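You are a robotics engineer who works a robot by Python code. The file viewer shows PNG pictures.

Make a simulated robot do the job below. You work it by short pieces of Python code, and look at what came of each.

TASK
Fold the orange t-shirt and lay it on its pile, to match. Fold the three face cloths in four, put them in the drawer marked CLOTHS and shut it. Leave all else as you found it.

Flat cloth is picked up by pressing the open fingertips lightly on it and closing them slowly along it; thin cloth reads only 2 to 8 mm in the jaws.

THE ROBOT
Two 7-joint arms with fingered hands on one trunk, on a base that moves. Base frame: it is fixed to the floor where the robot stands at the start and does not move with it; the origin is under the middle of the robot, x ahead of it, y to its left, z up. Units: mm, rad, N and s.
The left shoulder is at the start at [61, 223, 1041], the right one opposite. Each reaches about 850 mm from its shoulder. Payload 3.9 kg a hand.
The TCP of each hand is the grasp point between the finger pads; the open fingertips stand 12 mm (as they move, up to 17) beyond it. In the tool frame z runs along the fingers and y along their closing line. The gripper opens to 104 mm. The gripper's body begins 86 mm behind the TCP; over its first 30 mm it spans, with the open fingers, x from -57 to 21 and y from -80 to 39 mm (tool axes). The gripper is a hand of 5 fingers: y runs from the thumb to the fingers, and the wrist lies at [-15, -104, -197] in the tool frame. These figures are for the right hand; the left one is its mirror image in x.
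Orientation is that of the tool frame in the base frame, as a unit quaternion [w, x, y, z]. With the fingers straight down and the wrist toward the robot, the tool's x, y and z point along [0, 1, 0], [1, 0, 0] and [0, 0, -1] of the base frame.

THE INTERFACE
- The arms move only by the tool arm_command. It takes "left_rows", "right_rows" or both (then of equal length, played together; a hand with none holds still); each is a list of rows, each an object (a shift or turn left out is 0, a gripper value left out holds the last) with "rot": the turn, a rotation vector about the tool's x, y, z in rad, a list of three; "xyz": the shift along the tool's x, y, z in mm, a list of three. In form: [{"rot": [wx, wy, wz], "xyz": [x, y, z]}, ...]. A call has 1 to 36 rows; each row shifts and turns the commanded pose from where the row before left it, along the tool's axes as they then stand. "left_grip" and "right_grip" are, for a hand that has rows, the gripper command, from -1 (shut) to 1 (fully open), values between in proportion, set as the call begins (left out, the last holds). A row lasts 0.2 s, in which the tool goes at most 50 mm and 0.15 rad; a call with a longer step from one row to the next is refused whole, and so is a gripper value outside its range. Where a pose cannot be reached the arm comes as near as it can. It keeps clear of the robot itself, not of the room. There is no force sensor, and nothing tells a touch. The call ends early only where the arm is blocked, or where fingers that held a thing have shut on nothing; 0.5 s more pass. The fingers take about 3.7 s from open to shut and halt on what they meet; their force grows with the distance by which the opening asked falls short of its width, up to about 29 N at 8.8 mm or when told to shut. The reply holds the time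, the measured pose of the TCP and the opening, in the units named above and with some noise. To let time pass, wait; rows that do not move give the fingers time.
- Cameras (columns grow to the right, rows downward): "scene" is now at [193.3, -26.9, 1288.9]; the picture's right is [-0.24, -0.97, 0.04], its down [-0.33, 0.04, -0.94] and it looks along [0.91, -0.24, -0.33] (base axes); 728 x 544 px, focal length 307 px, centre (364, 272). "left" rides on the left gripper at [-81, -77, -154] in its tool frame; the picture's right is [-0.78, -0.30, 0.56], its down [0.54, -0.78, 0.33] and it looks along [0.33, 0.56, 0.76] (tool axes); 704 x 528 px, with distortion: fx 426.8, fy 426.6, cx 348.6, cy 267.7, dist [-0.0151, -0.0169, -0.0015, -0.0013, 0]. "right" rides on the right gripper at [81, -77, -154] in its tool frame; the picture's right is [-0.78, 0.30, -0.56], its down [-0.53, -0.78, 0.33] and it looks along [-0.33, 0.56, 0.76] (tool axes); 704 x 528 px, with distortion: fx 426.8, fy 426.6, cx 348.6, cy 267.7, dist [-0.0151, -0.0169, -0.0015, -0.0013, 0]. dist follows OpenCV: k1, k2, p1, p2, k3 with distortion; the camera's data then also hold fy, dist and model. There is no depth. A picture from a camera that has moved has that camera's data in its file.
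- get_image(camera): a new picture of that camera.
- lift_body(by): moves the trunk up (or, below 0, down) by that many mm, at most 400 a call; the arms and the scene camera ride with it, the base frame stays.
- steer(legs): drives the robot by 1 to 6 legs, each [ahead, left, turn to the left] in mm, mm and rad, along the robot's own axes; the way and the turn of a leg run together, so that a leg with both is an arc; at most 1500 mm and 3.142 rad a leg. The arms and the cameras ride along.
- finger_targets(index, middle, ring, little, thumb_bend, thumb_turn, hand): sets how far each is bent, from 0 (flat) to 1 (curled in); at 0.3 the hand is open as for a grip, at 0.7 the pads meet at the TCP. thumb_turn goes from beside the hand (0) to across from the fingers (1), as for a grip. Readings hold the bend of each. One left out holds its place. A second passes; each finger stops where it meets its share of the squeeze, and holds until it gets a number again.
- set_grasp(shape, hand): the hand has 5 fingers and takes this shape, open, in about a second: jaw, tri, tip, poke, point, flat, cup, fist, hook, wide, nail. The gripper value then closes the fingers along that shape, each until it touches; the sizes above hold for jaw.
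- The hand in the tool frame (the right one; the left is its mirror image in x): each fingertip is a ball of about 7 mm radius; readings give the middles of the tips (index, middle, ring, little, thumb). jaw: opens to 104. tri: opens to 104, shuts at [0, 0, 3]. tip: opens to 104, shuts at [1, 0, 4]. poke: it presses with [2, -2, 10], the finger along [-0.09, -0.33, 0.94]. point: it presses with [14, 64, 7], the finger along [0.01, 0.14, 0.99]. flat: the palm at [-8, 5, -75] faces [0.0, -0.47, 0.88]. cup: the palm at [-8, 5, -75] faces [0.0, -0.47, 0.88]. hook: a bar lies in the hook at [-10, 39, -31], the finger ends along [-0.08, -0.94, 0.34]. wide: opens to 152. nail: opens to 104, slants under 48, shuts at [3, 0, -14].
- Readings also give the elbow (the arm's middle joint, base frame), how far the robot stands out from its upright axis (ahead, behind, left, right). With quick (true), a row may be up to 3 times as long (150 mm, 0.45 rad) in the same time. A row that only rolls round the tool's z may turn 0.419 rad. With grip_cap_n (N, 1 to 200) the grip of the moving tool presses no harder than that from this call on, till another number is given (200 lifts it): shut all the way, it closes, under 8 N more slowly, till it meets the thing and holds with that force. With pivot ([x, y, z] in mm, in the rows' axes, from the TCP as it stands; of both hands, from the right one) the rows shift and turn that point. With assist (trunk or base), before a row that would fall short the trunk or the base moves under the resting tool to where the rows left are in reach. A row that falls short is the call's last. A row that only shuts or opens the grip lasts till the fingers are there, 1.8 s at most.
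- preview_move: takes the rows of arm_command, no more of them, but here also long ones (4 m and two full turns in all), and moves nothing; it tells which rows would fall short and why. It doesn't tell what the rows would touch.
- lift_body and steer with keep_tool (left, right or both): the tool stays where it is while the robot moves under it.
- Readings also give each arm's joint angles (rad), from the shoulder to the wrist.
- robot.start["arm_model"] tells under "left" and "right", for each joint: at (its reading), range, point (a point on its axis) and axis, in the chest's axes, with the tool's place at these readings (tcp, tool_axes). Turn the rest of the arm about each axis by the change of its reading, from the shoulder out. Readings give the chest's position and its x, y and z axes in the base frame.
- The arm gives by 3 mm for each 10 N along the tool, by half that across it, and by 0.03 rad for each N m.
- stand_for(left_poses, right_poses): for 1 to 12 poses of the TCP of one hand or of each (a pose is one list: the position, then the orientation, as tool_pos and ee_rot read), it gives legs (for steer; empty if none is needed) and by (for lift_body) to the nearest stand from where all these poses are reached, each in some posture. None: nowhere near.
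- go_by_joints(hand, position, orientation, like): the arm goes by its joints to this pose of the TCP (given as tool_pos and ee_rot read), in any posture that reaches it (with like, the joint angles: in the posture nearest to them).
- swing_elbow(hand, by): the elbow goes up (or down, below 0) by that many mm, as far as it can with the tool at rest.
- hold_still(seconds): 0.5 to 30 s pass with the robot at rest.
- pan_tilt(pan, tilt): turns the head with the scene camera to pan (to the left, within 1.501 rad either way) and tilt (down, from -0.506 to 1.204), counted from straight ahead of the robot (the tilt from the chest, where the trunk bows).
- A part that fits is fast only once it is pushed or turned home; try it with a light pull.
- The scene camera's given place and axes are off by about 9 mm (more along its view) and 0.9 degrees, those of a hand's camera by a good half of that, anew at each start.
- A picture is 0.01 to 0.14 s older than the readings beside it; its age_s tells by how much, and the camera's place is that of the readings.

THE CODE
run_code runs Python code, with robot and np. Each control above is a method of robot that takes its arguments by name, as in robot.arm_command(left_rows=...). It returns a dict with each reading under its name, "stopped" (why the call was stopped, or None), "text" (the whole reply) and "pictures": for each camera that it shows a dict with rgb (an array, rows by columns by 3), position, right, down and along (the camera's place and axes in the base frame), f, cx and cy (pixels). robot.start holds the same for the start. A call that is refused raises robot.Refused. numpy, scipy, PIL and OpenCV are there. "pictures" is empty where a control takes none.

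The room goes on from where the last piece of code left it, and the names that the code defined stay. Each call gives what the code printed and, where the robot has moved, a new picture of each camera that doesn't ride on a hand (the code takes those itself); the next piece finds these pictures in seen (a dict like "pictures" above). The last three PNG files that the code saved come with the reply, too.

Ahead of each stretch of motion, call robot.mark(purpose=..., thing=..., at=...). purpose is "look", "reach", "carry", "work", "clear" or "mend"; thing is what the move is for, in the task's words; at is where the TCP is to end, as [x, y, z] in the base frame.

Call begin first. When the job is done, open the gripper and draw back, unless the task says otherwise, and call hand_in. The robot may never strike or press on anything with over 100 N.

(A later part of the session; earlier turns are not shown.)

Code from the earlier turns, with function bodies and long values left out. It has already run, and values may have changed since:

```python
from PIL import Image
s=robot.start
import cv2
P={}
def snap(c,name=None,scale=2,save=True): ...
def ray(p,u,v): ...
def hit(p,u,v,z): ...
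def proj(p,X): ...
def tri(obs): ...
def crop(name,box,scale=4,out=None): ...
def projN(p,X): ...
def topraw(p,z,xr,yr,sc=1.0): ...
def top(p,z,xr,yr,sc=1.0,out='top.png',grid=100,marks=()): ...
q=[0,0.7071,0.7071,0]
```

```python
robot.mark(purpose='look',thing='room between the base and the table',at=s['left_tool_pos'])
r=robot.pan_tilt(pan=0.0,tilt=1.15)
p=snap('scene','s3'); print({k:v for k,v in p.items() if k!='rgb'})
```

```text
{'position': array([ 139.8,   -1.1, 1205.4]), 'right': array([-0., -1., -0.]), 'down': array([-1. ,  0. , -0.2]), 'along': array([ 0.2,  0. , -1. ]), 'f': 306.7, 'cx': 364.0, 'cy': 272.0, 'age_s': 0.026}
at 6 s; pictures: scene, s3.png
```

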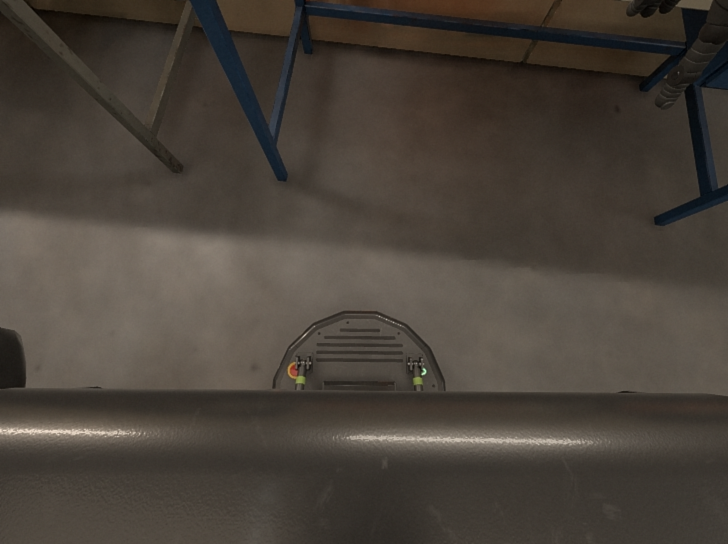

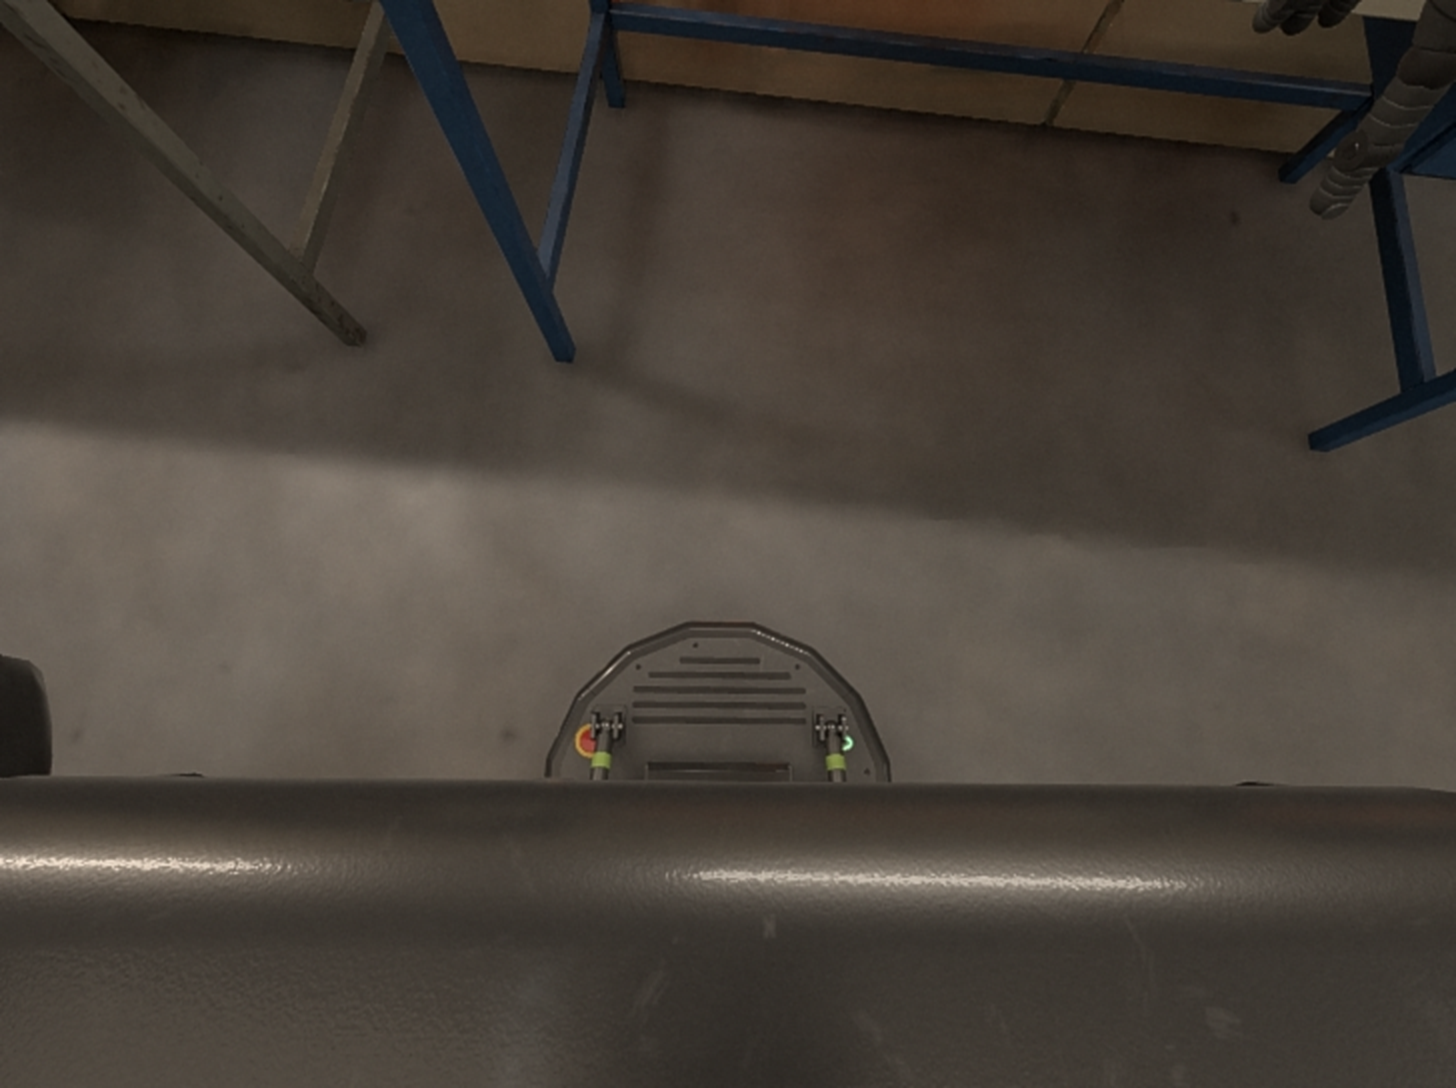

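```python
lib = r'''
import numpy as np, cv2
from scipy.spatial.transform import Rotation as Rot, Slerp
from scipy.optimize import least_squares
TH=-0.121; U0=759.0
RT=Rot.from_euler('z',TH).as_matrix()
OT=RT@np.array([U0,0,0])
def W(p): return RT@np.asarray(p,float)+OT
def T(p): return RT.T@(np.asarray(p,float)-OT)
R0=np.array([[0,1,0],[1,0,0],[0,0,-1.]]).T
def ori(yaw=0,pitch=0,roll=0):
    """table-frame tool orientation; degrees. pitch>0: fingers point forward (along tool y); roll>0: fingers lean to the tool's left (+x)"""
    return Rot.from_euler('z',yaw,degrees=True).as_matrix()@Rot.from_euler('y',-pitch,degrees=True).as_matrix()@Rot.from_euler('x',roll,degrees=True).as_matrix()@R0
def q2R(q): return Rot.from_quat([q[1],q[2],q[3],q[0]]).as_matrix()
def R2q(R):
    q=Rot.from_matrix(R).as_quat(); return [float(q[3]),float(q[0]),float(q[1]),float(q[2])]
def angs(R):
    e=Rot.from_matrix(R@R0.T).as_euler('ZYX',degrees=True); return np.array([e[0],-e[1],e[2]])
'''
open('lib.py','w').write(lib); exec(lib)
AM=s['arm_model']
def fk(h,q):
    m=AM[h]; R=np.eye(3); t=np.zeros(3); pts=[]
    for i in range(7):
        a=np.array(m['axis'][i]);a=a/np.linalg.norm(a); p=np.array(m['point'][i])
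        pts.append(R@p+t)
        Ri=Rot.from_rotvec(a*(q[i]-m['at'][i])).as_matrix()
        t=t+R@(p-Ri@p); R=R@Ri
    return R@np.array(m['tcp'])+t, R@np.array(m['tool_axes']).T, pts
S={}
def upd(r):
    for k,v in r.items():
        if k not in('pictures',): S[k]=v
    return r
upd(r)
def chestT():
    return T(S['chest position']), RT.T@np.array(S['chest axes']).T
def ik(h,p,R,q0=None,chest=None,margin=0.03):
    c,C=chest or chestT()
    pl=C.T@(np.asarray(p,float)-c); Rl=C.T@R
    rg=np.array(AM[h]['range']); q0=np.clip(np.array(q0 if q0 is not None else S[h+'_joint angles']),rg[:,0]+margin+1e-3,rg[:,1]-margin-1e-3)
    def f(q):
        a,B,_=fk(h,q); return np.r_[(a-pl)/10,Rot.from_matrix(B@Rl.T).as_rotvec()*30,(q-q0)*0.03]
    o=least_squares(f,q0,bounds=(rg[:,0]+margin,rg[:,1]-margin),max_nfev=60)
    return o.x,np.linalg.norm(o.fun[:3])*10,np.linalg.norm(o.fun[3:6])/30
def pose(h): return T(S[h+'_tool_pos']), RT.T@q2R(S[h+'_ee_rot'])
for h in('left','right'):
    c,C=chestT(); a,B,pts=fk(h,S[h+'_joint angles']); print(c+C@a,pose(h)[0],angs(C@B),angs(pose(h)[1]))
    print(np.linalg.norm(pts[3]-pts[1]),np.linalg.norm(pts[5]-pts[3]))
C=Rot.from_euler('y',0.183).as_matrix()
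for cz in (1047,1150):
  for pit in(0,20,35):
    out=[]
    for x in range(200,1000,50):
        q,e,er=ik('left',[x,280,870],ori(0,pit),chest=(np.array([24,0,cz]),C))
        out.append(x if e<2 and er<.02 else '-')
    print(cz,pit,out)
```

```text
[-194.7  202.5  973. ] [-192.8  201.2  971. ] [ 7. -0. -0.] [ 6.9 -0.1  0.1]
328.1988120719126 303.089478222233
[-281.3 -240.4  956.8] [-279.1 -240.9  954.8] [6.9 0.1 0. ] [ 6.9 -0.1  0.1]
328.24871785723036 303.0218624124243
1047 0 ['-', '-', '-', '-', 400, 450, 500, 550, 600, 650, 700, 750, '-', '-', '-', '-']
1047 20 ['-', '-', '-', '-', '-', '-', 500, 550, 600, 650, 700, 750, 800, 850, '-', '-']
1047 35 ['-', '-', '-', '-', '-', '-', 500, 550, 600, 650, 700, 750, 800, 850, '-', '-']
1150 0 ['-', '-', '-', '-', 400, 450, 500, 550, 600, 650, 700, 750, '-', '-', '-', '-']
1150 20 ['-', '-', '-', '-', '-', 450, 500, 550, 600, 650, 700, 750, 800, '-', '-', '-']
1150 35 ['-', '-', '-', '-', '-', 450, 500, 550, 600, 650, 700, 750, 800, 850, '-', '-']
at 6 s; pictures: none, as the robot has not moved
```

```python
def base():
    x,y,h=S['robot x, y, heading']; p=T([x,y,0]); return np.array([p[0],p[1],np.degrees(h-TH)])
def drive(u,v,hd=0,keep=None):
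    x,y,h=S['robot x, y, heading']; g=W([u,v,0]); dh=TH+np.radians(hd)-h
    d=np.array([g[0]-x,g[1]-y]); c,s_=np.cos(h),np.sin(h); d=np.array([c*d[0]+s_*d[1],-s_*d[0]+c*d[1]])
    # arc: body-frame velocity constant while turning
    if abs(dh)>1e-4:
        A=np.array([[np.sin(dh),-(1-np.cos(dh))],[1-np.cos(dh),np.sin(dh)]])/dh; d=np.linalg.solve(A,d)
    kw={'keep_tool':keep} if keep else {}
    r=upd(robot.steer(legs=[[float(d[0]),float(d[1]),float(dh)]],**kw)); print('base',base(),r['stopped']); return r
def show():
    for h in('left','right'):
        p,R=pose(h); print(h,p,angs(R),'open',S[h+'_opening'],'q',np.round(S[h+'_joint angles'],2).tolist(),'elb',T(S[h+'_elbow']))
    print('base',base(),'chest',chestT()[0],'pitch',round(float(np.degrees(np.arcsin(-S['chest axes'][0][2]))),1),'trunk',S['trunk travel left (down, up)'],'t',S['time_s'],S['stopped'])
robot.mark(purpose='reach',thing='orange t-shirt',at=W([200,200,970]).tolist())
r=upd(robot.lift_body(by=150,keep_tool='both')); show()
r=drive(-340,-50)
r=upd(robot.pan_tilt(pan=0,tilt=0.75)); show()
snap('scene','s4');
```

```text
left [-192.8  201.6  970.6] [ 6.9 -0.2  0.1] open 103.6 q [1.22, 0.53, -1.13, 1.58, 0.74, -1.41, 0.92] elb [-515.3  406.4 1105. ]
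right [-278.7 -240.7  954.3] [ 6.9 -0.1  0.1] open 103.6 q [0.69, 1.12, -0.67, 2.13, -2.31, 1.34, -2.33] elb [-574.1 -493.3 1091. ]
base [-755.1   -2.8    7. ] chest [-780.9   -3.7 1202.1] pitch 1.3 trunk [-316.0, 75.0] t 8.9 None
base [-345.2  -46.9   -0.2] None
left [245.3  83.5 971.3] [-0.  -0.1  0.1] open 103.6 q [1.23, 0.54, -1.13, 1.58, 0.74, -1.41, 0.92] elb [ -50.3  326.9 1105. ]
right [ 106.7 -345.3  954.7] [-0.  -0.1  0.1] open 103.6 q [0.69, 1.12, -0.67, 2.13, -2.31, 1.34, -2.33] elb [-216.4 -560.6 1091. ]
base [-345.2  -46.9   -0.2] chest [-362.9  -49.  1202.2] pitch 1.3 trunk [-317.0, 75.0] t 13.5 None
at 14 s; pictures: scene, s4.png
```

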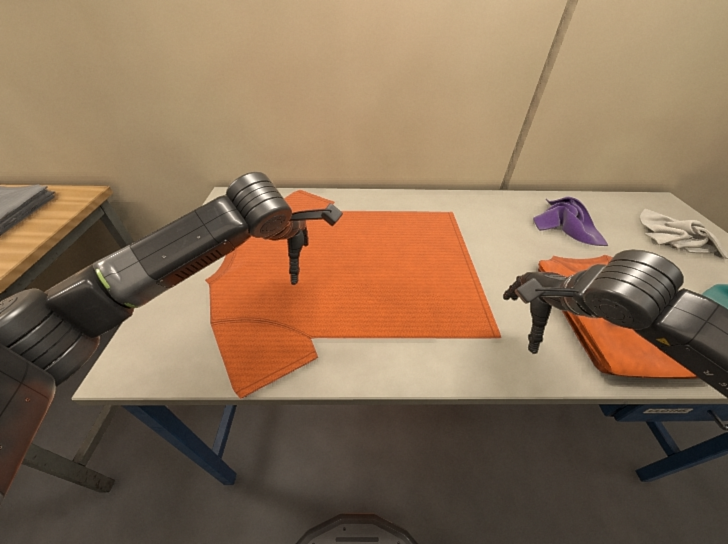

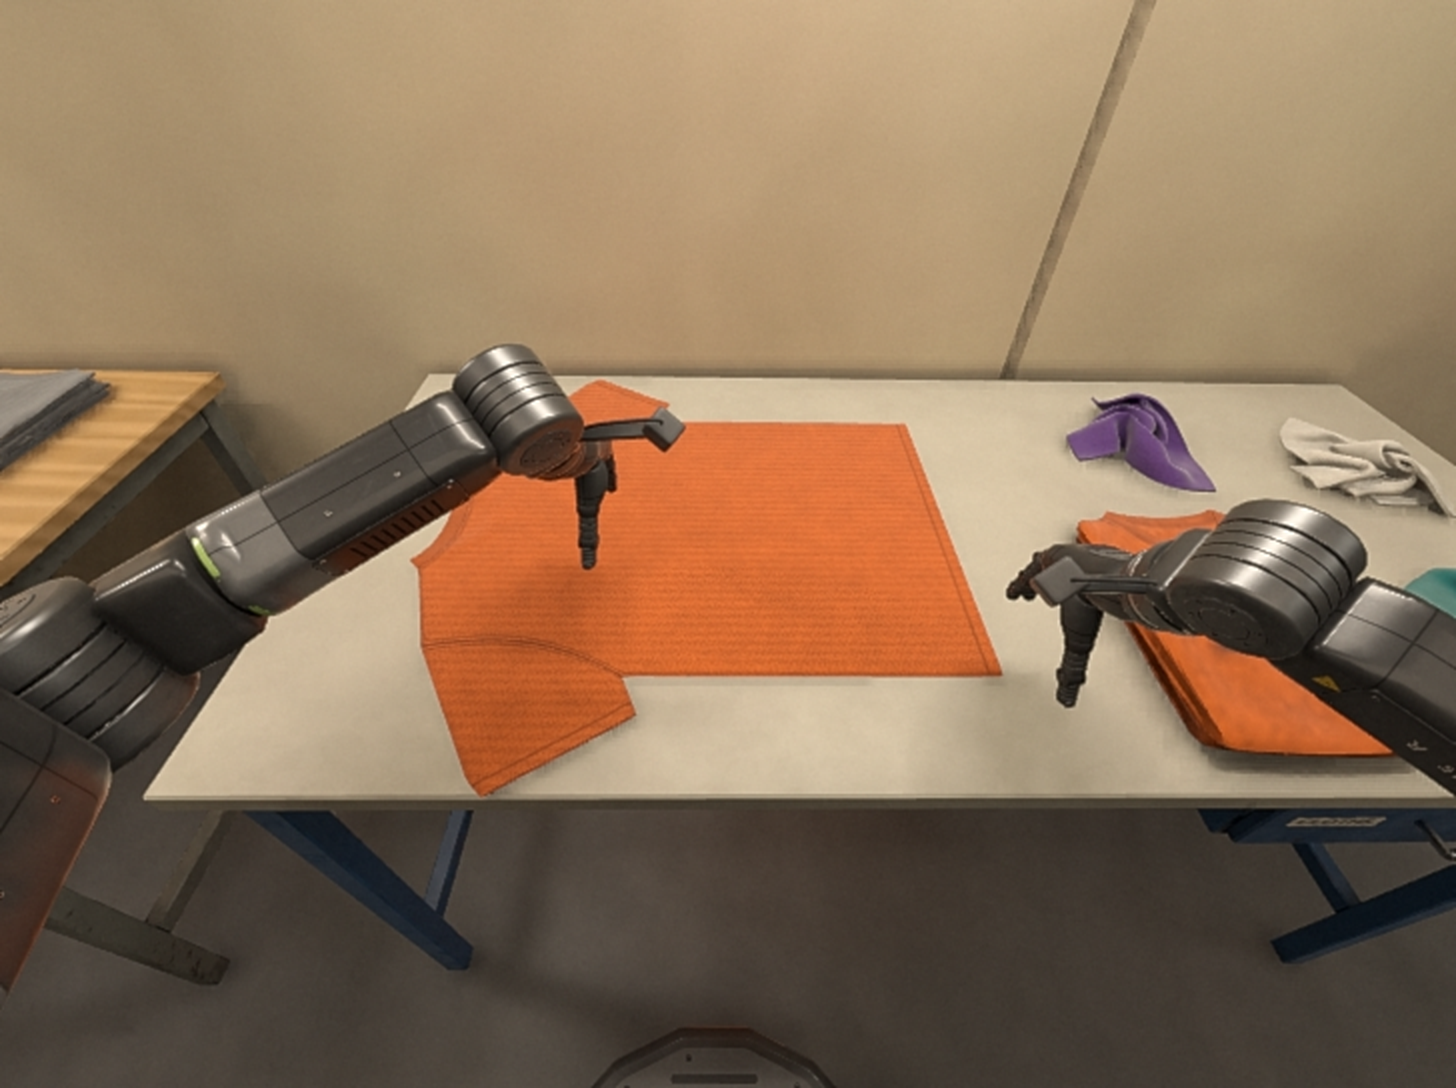

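```python
RAW={}
CAL={'scene':np.zeros(7),'left':np.zeros(7),'right':np.zeros(7)}
def conv(p,c,cal=None):
    cal=CAL[c] if cal is None else cal
    M=RT.T@np.stack([p['right'],p['down'],p['along']],1)
    U_,_,V_=np.linalg.svd(M); M=U_@V_
    q=dict(p); q['position']=T(p['position'])+M@cal[3:6]
    M=M@Rot.from_rotvec(cal[:3]).as_matrix()
    q['right'],q['down'],q['along']=M.T; q['cam']=c
    return q
for n,p in P.items(): RAW[n]=(p,{'s':'scene','l':'left','r':'right'}[n[0]])
def recal():
    for n,(p,c) in RAW.items(): P[n]=conv(p,c)
recal()
STATE={}
def snap(c,name,scale=2,save=True,n=1):
    p=dict(robot.get_image(camera=c)['pictures'][c])
    if n>1:
        acc=p['rgb'].astype('f4')
        for i in range(n-1): acc+=robot.get_image(camera=c)['pictures'][c]['rgb']
        p['rgb']=(acc/n+.5).astype('u1')
    RAW[name]=(p,c); P[name]=conv(p,c); STATE[name]=dict(S)
    if save:
        im=Image.fromarray(p['rgb']); im.resize((int(im.width*scale),int(im.height*scale)),Image.LANCZOS).save(name+'.png')
    return P[name]
STATE['s4']=dict(S)
snap('left','l4');snap('right','r4')
top('s4',855,(-100,850),(-1250,600),0.8,'t0.png');
```

```text
at 14 s; pictures: l4.png, r4.png, t0.png
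```

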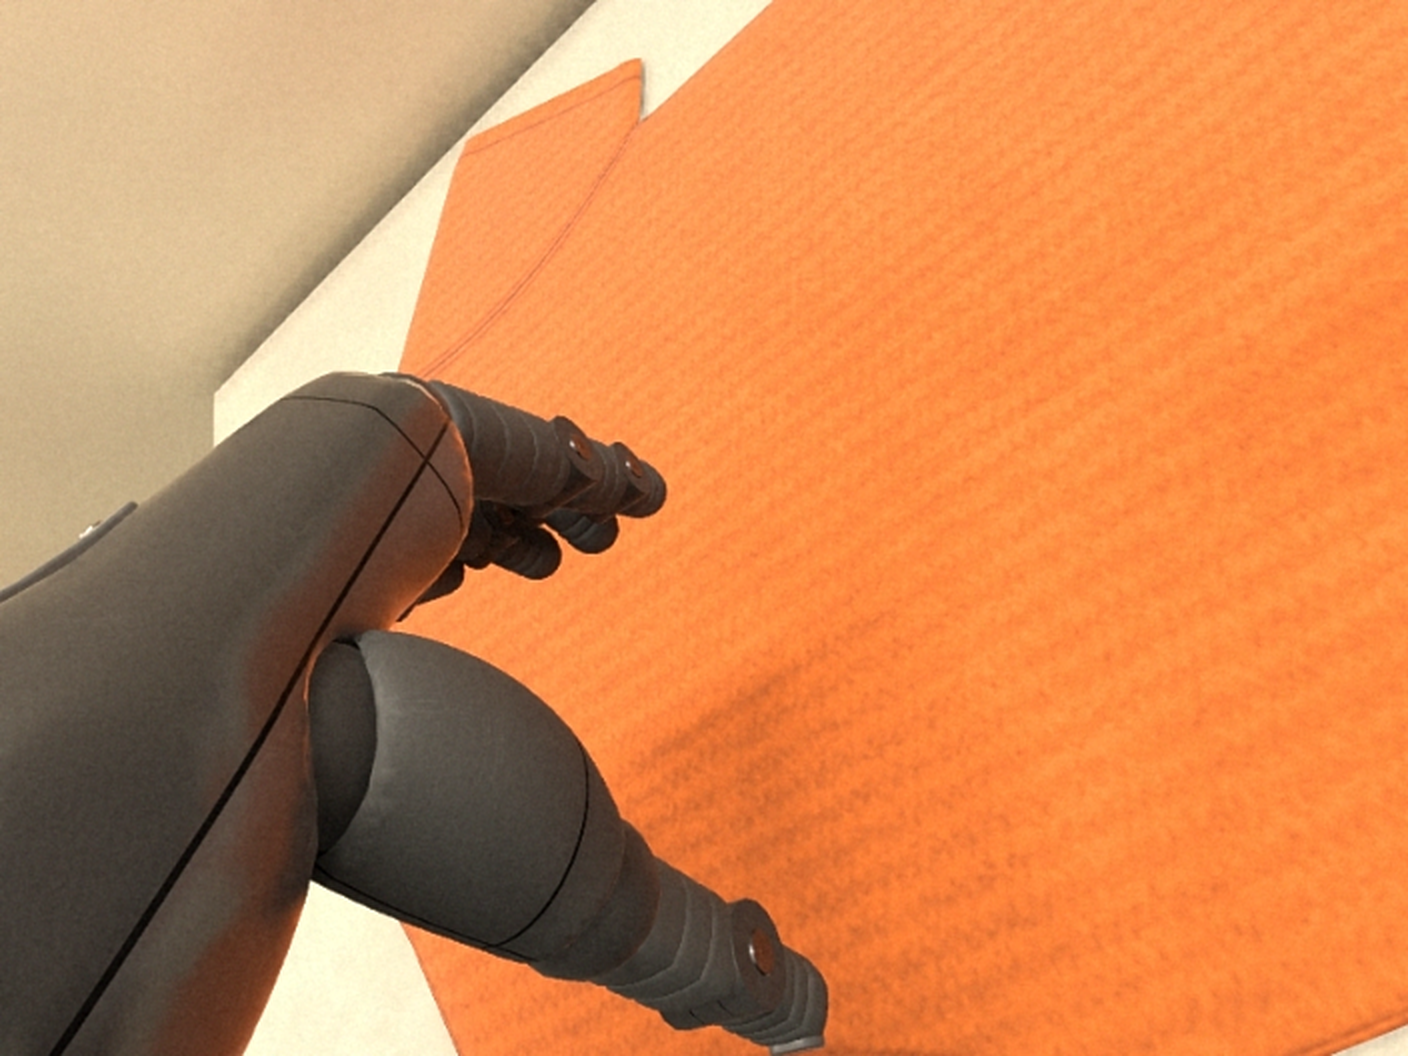

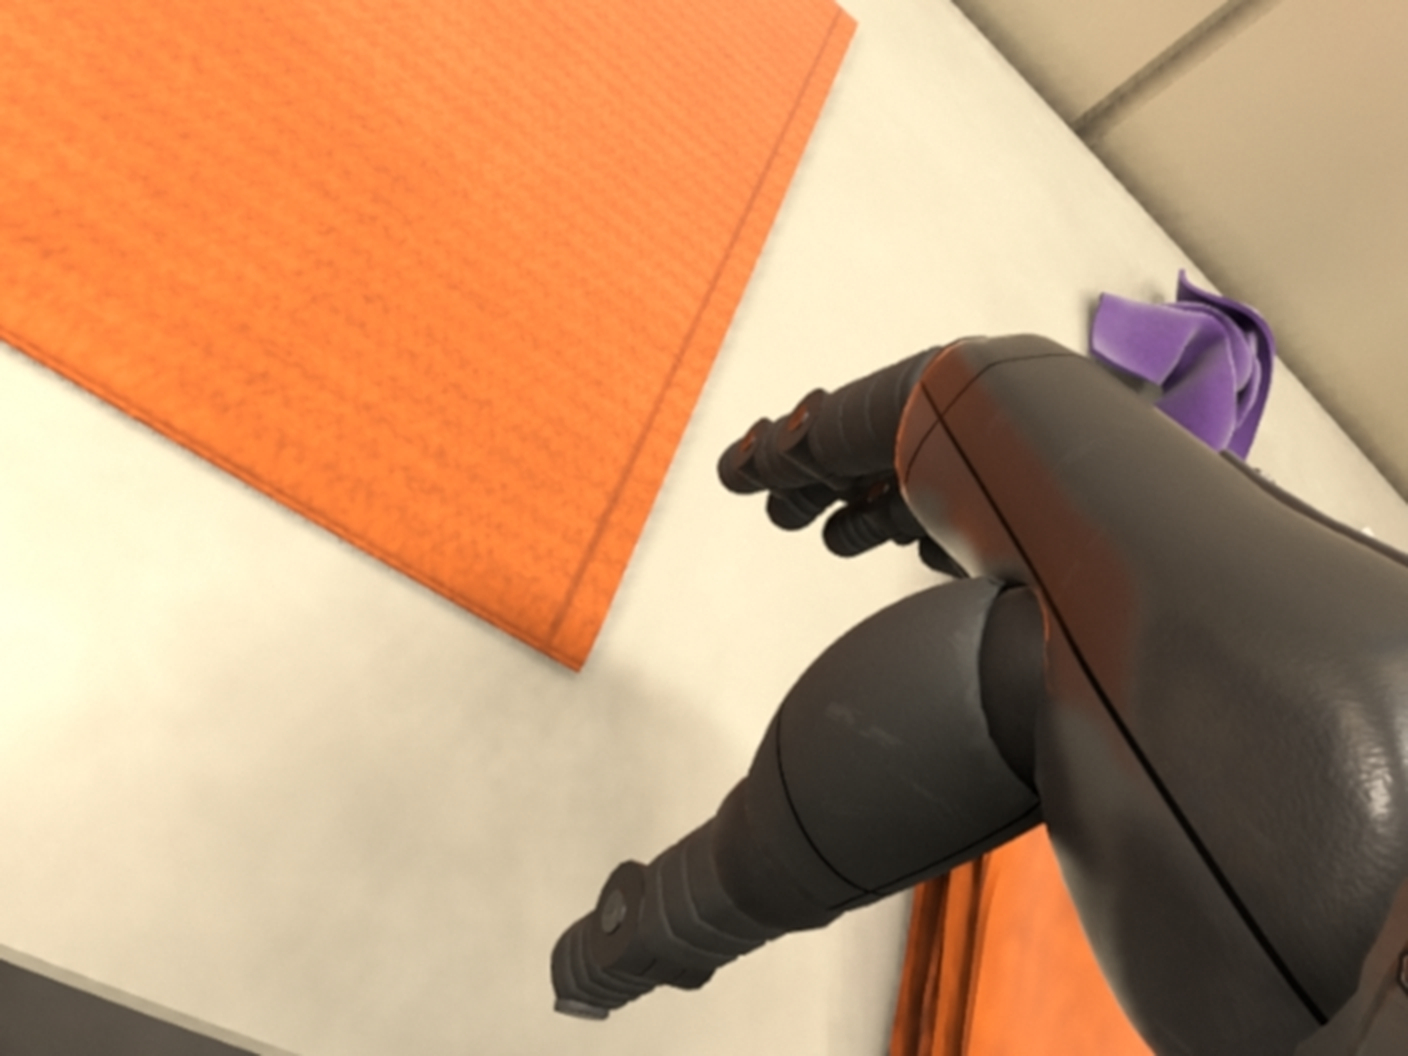

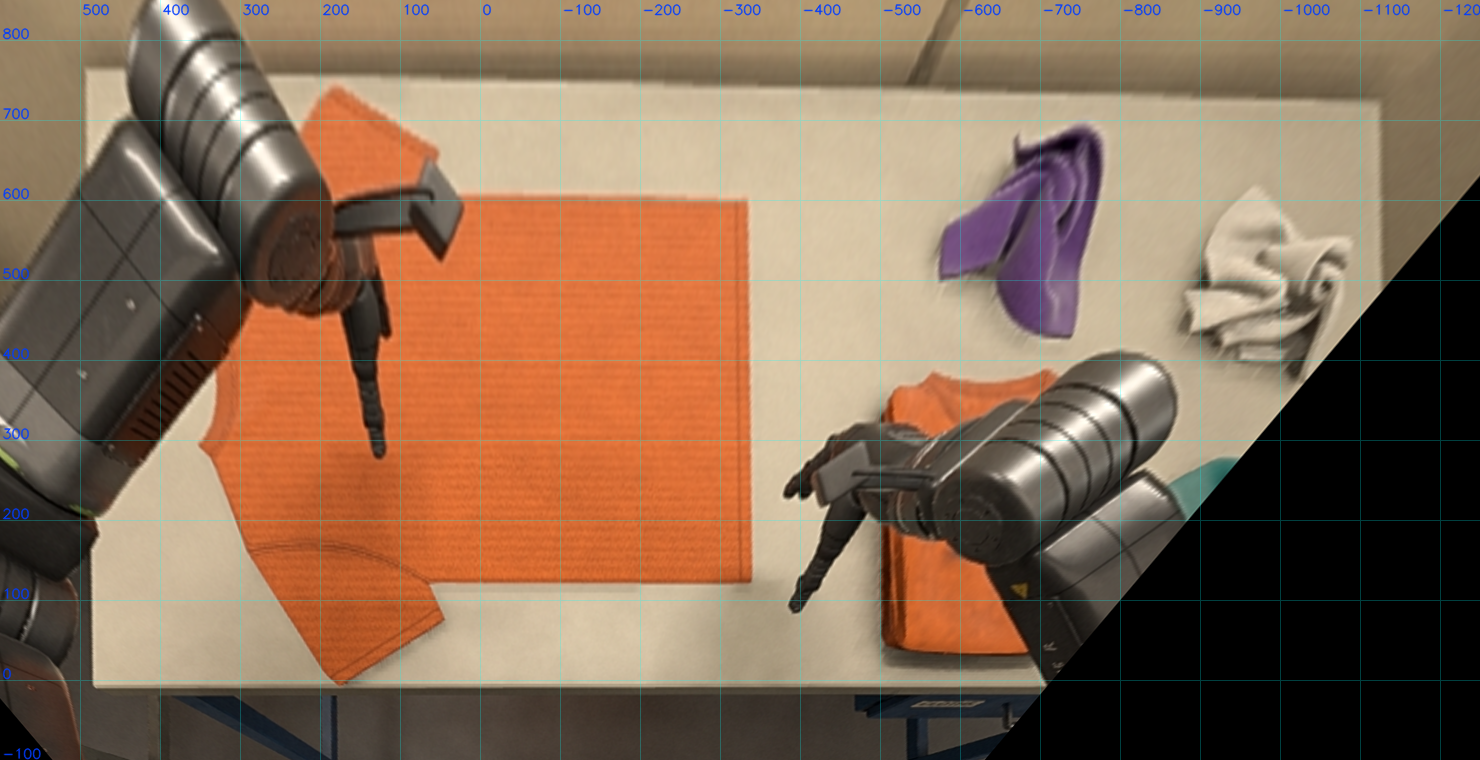

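```python
for n in('s0','s1','s2','s3','l0','r0'): STATE[n]={k:v for k,v in s.items() if k!='pictures'}
OB={'A':[('s0',896,684),('s2',277,616),('s4',1001,675),('r0',995,290),('r4',580,671)],
'B':[('s0',807,558),('s2',126,491),('s4',905,424),('r0',1084,22),('r4',857,22)],
'C':[('s0',473,764),('s4',484,795),('l0',814,306)],
'D':[('s0',606,713),('s4',636,714)],
'E':[('s0',561,535),('s4',600,380),('l4',466,141)],
'F':[('s0',617,548),('s4',669,404),('l4',640,58)],
'G':[('s4',411,560),('l0',476,138)],
'H':[('s0',412,680),('s4',423,649),('l0',568,210)],
'tI':[('s0',412,531),('s4',429,374),('l4',215,393)],
'tJ':[('s0',1112,540),('s2',517,429),('s4',1338,385)],
'tK':[('s0',143,781),('s4',145,797),('s1',1127,677)]}
TIPS=[('s4','left',4,588,561),('s4','right',4,1066,697),('s0','left',4,302,884),('s0','right',4,1070,985),('s2','right',4,429,829),
('l4','left',0,644,492),('r4','right',0,740,468),('l4','left',1,598,532),('r4','right',1,789,507),('l4','left',2,539,557),('r4','right',2,846,534)]
def tipW(st,h,i): return T(np.array(st[h+'_tool_pos'])+q2R(st[h+'_ee_rot'])@np.array(st[h+'_fingertips'][i]))
def BA(verbose=True):
    keys=list(OB)
    def unpack(x): return {c:np.r_[x[6*i:6*i+3]*0.01,x[6*i+3:6*i+6],0] for i,c in enumerate(('scene','left','right'))},x[18],x[19:].reshape(-1,2)
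    def f(x,pr=False):
        cal,zt,pts=unpack(x); res=[]; cache={}
        def G(n):
            if n not in cache: cache[n]=conv(RAW[n][0],RAW[n][1],cal[RAW[n][1]])
            return cache[n]
        for k,pt in zip(keys,pts):
            for n,u,v in OB[k]:
                e=proj(G(n),[pt[0],pt[1],zt+(0 if k[0]=='t' else 2)])-np.array([u,v])/2; res+=list(e/0.8)
                if pr and np.abs(e).max()>1.2: print(k,n,e)
        for n,h,i,u,v in TIPS:
            e=proj(G(n),tipW(STATE[n],h,i))-np.array([u,v])/2; res+=list(e/(1.5 if n[0]=='s' else 3))
            if pr: print('tip',n,h,i,e)
        for c,(a,b) in {'scene':(0.011,6),'left':(.006,3.5),'right':(.006,3.5)}.items():
            res+=list(cal[c][:3]/a)+list(cal[c][3:6]/b)
        return np.array(res)
    x0=np.r_[np.zeros(18),855,np.array([hit(P[OB[k][0][0]],OB[k][0][1]/2,OB[k][0][2]/2,855)[:2] for k in keys]).ravel()]
    o=least_squares(f,x0,loss='soft_l1'); cal,zt,pts=unpack(o.x)
    cov=np.linalg.inv(o.jac.T@o.jac)
    if verbose:
        f(o.x,True); print('zt',zt,'+-',cov[18,18]**.5)
        for c in cal: print(c,np.degrees(cal[c][:3]).round(2).tolist(),cal[c][3:6])
        print({k:p.round(0).tolist() for k,p in zip(keys,pts)})
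    return cal,zt
cal,zt=BA()
```

```text
C s4 [-1.3  0.7]
H s4 [-0.6 -1.3]
tJ s2 [-2.   0.3]
tK s0 [ 1.4 -0.4]
tK s1 [ -4.  -13.5]
tip s4 left 4 [0.3 0.4]
tip s4 right 4 [0.2 0.7]
tip s0 left 4 [-0.1 -1.3]
tip s0 right 4 [-0.3 -0.7]
tip s2 right 4 [0.  0.1]
tip l4 left 0 [-0.9  4.4]
tip r4 right 0 [-0.3  1.7]
tip l4 left 1 [-0.6 -0.9]
tip r4 right 1 [1.9 0.3]
tip l4 left 2 [-0.7 -0.3]
tip r4 right 2 [0.5 2. ]
zt 842.2267924283019 +- 2.0608106844852667
scene [0.19, 0.77, -0.8] [-2.1 -5.3  4.9]
left [-0.17, 0.38, 0.18] [ 1.7 -2.5 -0. ]
right [-0.14, -0.39, -0.13] [1.3 3.2 4.1]
{'A': [143.0, -358.0], 'B': [637.0, -354.0], 'C': [5.0, 169.0], 'D': [91.0, 36.0], 'E': [768.0, 175.0], 'F': [688.0, 42.0], 'G': [309.0, 346.0], 'H': [173.0, 284.0], 'tI': [776.0, 485.0], 'tJ': [798.0, -1208.0], 'tK': [1.0, 474.0]}
at 14 s; pictures: none, as the robot has not moved
```

```python
OB['tK'].pop()
cal,zt=BA(); CAL.update(cal); recal()
ims=[top(n,875,(-50,500),(-950,-400),1.0,None,50) for n in('s0','s4','s2','r0','r4')]
Image.fromarray(np.vstack([np.hstack(ims[:3]),np.hstack(ims[3:]+[ims[0]*0])])).save('t0.png')
top('s4',844,(-100,850),(-1250,600),0.8,'t1.png');
```

```text
H s4 [-0.5 -1.2]
tJ s2 [-1.9  0.3]
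tip s4 left 4 [0.3 0.5]
tip s4 right 4 [-0.3  0.5]
tip s0 left 4 [ 0.7 -1.2]
tip s0 right 4 [-1.  -1.4]
tip s2 right 4 [0.5 0.2]
tip l4 left 0 [-0.7  4.2]
tip r4 right 0 [-0.2  1.5]
tip l4 left 1 [-0.4 -1. ]
tip r4 right 1 [2.  0.1]
tip l4 left 2 [-0.6 -0.4]
tip r4 right 2 [0.6 1.8]
zt 841.7919900046578 +- 1.9821974027720373
scene [0.09, 0.78, -0.73] [-1.9 -6.5  3.8]
left [-0.18, 0.38, 0.21] [ 1.6 -2.4  0.5]
right [-0.16, -0.4, -0.13] [1.3 3.2 4.3]
{'A': [143.0, -358.0], 'B': [637.0, -355.0], 'C': [5.0, 170.0], 'D': [92.0, 36.0], 'E': [768.0, 175.0], 'F': [688.0, 42.0], 'G': [309.0, 346.0], 'H': [173.0, 284.0], 'tI': [777.0, 485.0], 'tJ': [794.0, -1207.0], 'tK': [3.0, 478.0]}
at 14 s; pictures: t0.png, t1.png
```

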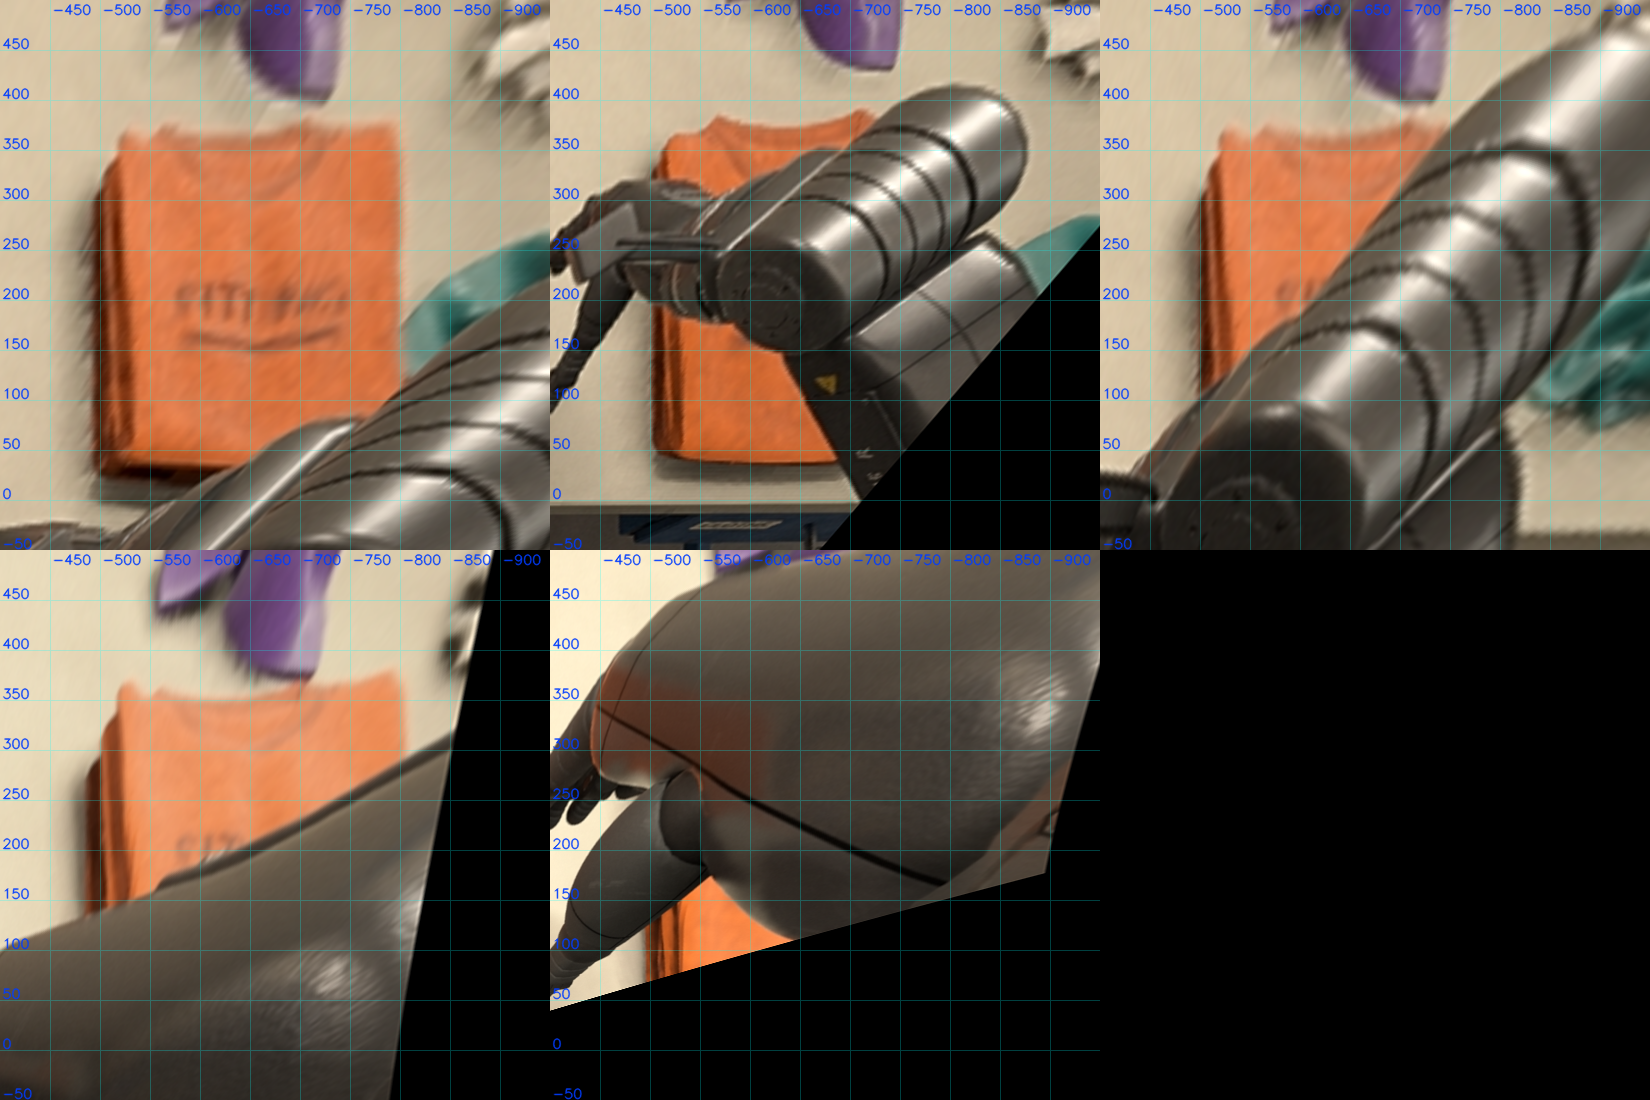

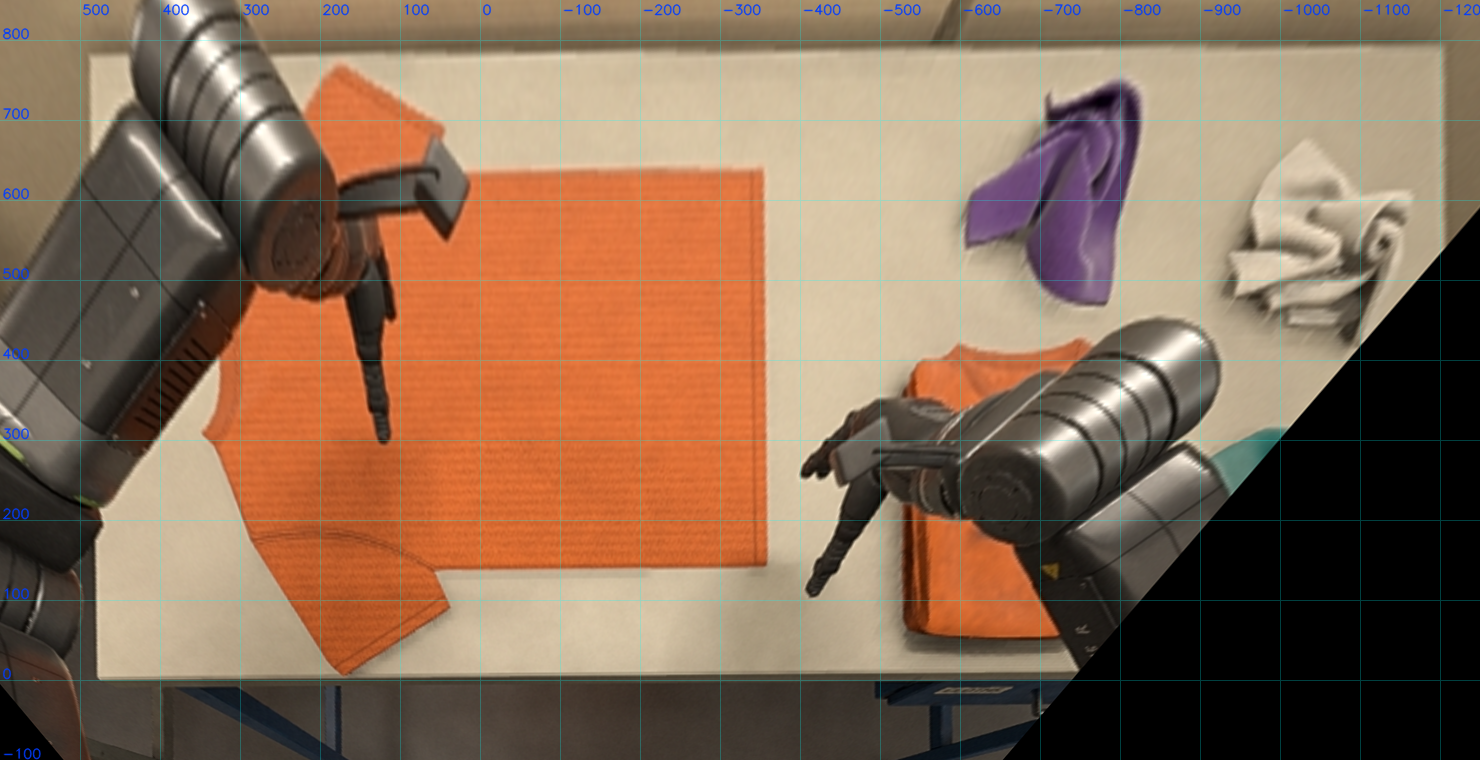

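```python
from scipy.interpolate import CubicSpline, PchipInterpolator
CMD={}
def sync(*hs):
    for h in hs or('left','right'): CMD[h]=pose(h)
def gv(mm): return float(np.clip(mm/52.-1,-1,1))
def mkpath(start,wps,smooth=True,ts=None):
    ps=[np.asarray(start[0],float)]+[np.asarray(w[0],float) for w in wps]; Rs=[start[1]]
    for w in wps: Rs.append(w[1] if len(w)>1 and w[1] is not None else Rs[-1])
    d=[max(np.linalg.norm(ps[i+1]-ps[i]),330*Rot.from_matrix(Rs[i].T@Rs[i+1]).magnitude(),1e-3) for i in range(len(wps))]
    t=np.r_[0,np.cumsum(d)]/sum(d) if ts is None else np.r_[0,ts]
    fp=PchipInterpolator(t,np.array(ps)) if smooth and len(ps)>2 else (lambda s_: np.array([np.interp(s_,t,np.array(ps)[:,k]) for k in range(3)]).T)
    sl=Slerp(t,Rot.from_matrix(Rs))
    return lambda s_:(fp(np.clip(s_,0,1)),sl(np.clip(s_,0,1)).as_matrix())
def ease(n,e=True):
    if not e or n<4: return np.arange(n+1)/n
    w=np.ones(n); w[0]=w[-1]=.5
    if n>9: w[0]=w[-1]=.35; w[1]=w[-2]=.75
    return np.r_[0,np.cumsum(w)]/w.sum()
def torows(ps,Rs):
    return [{'xyz':(Rs[i].T@(ps[i+1]-ps[i])).tolist(),'rot':Rot.from_matrix(Rs[i].T@Rs[i+1]).as_rotvec().tolist()} for i in range(len(ps)-1)]
def plan(L=None,R=None,step=40,rstep=0.13,n=None,smooth=True,sync_t=False,e=True):
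    W_={h:w for h,w in(('left',L),('right',R)) if w is not None}
    F={}
    for h,w in W_.items():
        if callable(w): F[h]=w
        else: F[h]=mkpath(CMD[h],w,smooth,(np.arange(len(w))+1)/len(w) if sync_t is True else (np.array(sync_t) if sync_t else None))
    for k in range(n or 1,400):
        ss=ease(k,e); out={}; ok=True
        for h,f in F.items():
            ps,Rs=f(ss); ps=np.array(ps); Rs=np.array(Rs); ps[0]=CMD[h][0]; Rs[0]=CMD[h][1]; rows=torows(ps,Rs); out[h]=(rows,ps,Rs)
            if max(np.linalg.norm(r_['xyz']) for r_ in rows)>step or max(np.linalg.norm(r_['rot']) for r_ in rows)>rstep: ok=False
        if ok: return out
    raise Exception('no plan')
def move(L=None,R=None,gl=None,gr=None,hold=0,dry=False,quiet=False,kw={},**k):
    pl=plan(L,R,**k); n=len(next(iter(pl.values()))[0])
    if dry:
        r=robot.preview_move(**{h+'_rows':v[0][:36] for h,v in pl.items()}); print(n,'rows;',r['text']); return r
    for h in pl: pl[h][0].extend([{'xyz':[0,0,0]}]*hold)
    n+=hold
    for i in range(0,n,36):
        a={h+'_rows':v[0][i:i+36] for h,v in pl.items()}
        if i==0:
            if gl is not None: a['left_grip']=gv(gl)
            if gr is not None: a['right_grip']=gv(gr)
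        r=upd(robot.arm_command(**a,**kw))
        if r['stopped']:
            print('STOPPED',r['stopped']); sync(*pl); break
    else:
        for h,v in pl.items(): CMD[h]=(v[1][-1],v[2][-1])
    if not quiet:
        for h in pl:
            p,R_=pose(h); print(h,n,'rows',p,angs(R_),'err',p-pl[h][1][-1],'open',S[h+'_opening'])
    return r
def mark(purpose,thing,at): robot.mark(purpose=purpose,thing=thing,at=[round(float(a),1) for a in W(at)])
def chk(h,wps,chest=None):
    q=None
    for p,R_ in wps:
        q,e,er=ik(h,p,R_,q,chest); print(h,np.array(p),angs(R_),'e %.1f %.3f'%(e,er),np.round(q,2).tolist())
chk('left',[([55,160,870],ori(0,0)),([250,160,1020],ori(0,5)),([443,160,870],ori(0,20))])
chk('right',[([190,-330,870],ori(0,0)),([250,-330,930],ori(0,0)),([310,-330,870],ori(0,0))])
sync()
move(L=[([57,160,915],ori())],R=[([190,-325,915],ori())],dry=True);
```

```text
left [ 55 160 870] [ 0. -0.  0.] e 0.0 0.000 [0.84, 1.03, -1.23, 2.26, 0.48, -1.32, 1.25]
left [ 250  160 1020] [0. 5. 0.] e 0.0 0.000 [1.26, 0.73, -1.07, 1.67, 0.8, -1.35, 0.82]
left [443 160 870] [ 0. 20.  0.] e 0.0 0.000 [1.24, 0.12, -1.14, 0.29, 0.78, -0.37, 0.38]
right [ 190 -330  870] [ 0. -0.  0.] e 0.0 0.000 [0.73, 0.86, -0.8, 1.73, -2.48, 1.18, -2.45]
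right [ 250 -330  930] [ 0. -0.  0.] e 0.0 0.000 [0.94, 0.74, -0.78, 1.53, -2.4, 1.27, -2.6]
right [ 310 -330  870] [ 0. -0.  0.] e 0.0 0.000 [0.98, 0.56, -0.83, 1.14, -2.43, 1.06, -2.74]
7 rows; every row is in reach
left fingertips at the last pose, as now bent (base frame): [[885.0, 48.0, 913.0], [888.0, 65.0, 912.0], [891.0, 82.0, 916.0], [890.0, 97.0, 935.0], [770.0, 68.0, 914.0]]
right fingertips at the last pose, as now bent (base frame): [[960.0, -437.0, 914.0], [959.0, -454.0, 913.0], [957.0, -471.0, 917.0], [954.0, -486.0, 936.0], [844.0, -429.0, 914.0]]
at 14 s; pictures: scene
```

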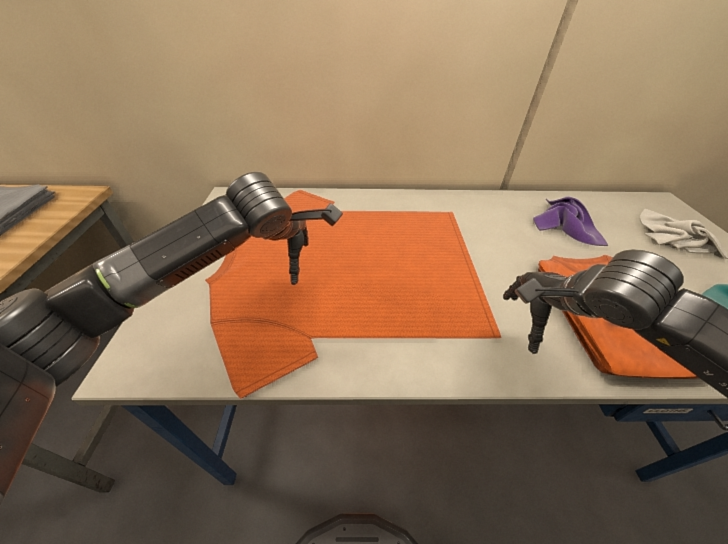

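```python
mark('reach','orange t-shirt, near sleeve and hem corner',[48,165,860])
move(L=[([48,165,905],ori())],R=[([183,-330,905],ori())],gl=50,gr=50,n=9);
show(); print(S['left_fingertips'],S['right_fingertips'])
snap('left','l5');snap('right','r5');snap('scene','s5');
```

```text
left 9 rows [ 46.9 166.7 906.6] [ 0.  -0.1  0.1] err [-1.1  1.7  1.6] open 49.4
right 9 rows [ 181.8 -329.2  907. ] [-0.  -0.2 -0. ] err [-1.2  0.8  2. ] open 49.9
left [ 46.9 166.7 906.6] [ 0.  -0.1  0.1] open 49.4 q [0.86, 1.07, -1.14, 2.34, 0.58, -1.4, 1.22] elb [-190.6  453.9 1093. ]
right [ 181.8 -329.2  907. ] [-0.  -0.2 -0. ] open 49.9 q [0.77, 0.89, -0.77, 1.82, -2.43, 1.27, -2.44] elb [-166.2 -517.2 1053. ]
base [-345.2  -46.9   -0.2] chest [-363.7  -48.  1202.6] pitch 1.3 trunk [-317.0, 75.0] t 16.5 None
[[-5.5, 32.0, 3.7], [11.2, 31.3, 4.0], [27.2, 32.2, 0.1], [42.0, 35.1, -12.3], [-0.3, -32.8, 2.5]] [[6.5, 32.9, 4.1], [-10.6, 31.3, 4.1], [-26.5, 33.3, 0.4], [-41.8, 35.7, -11.8], [0.2, -33.4, 3.2]]
at 17 s; pictures: scene, l5.png, r5.png, s5.png
```

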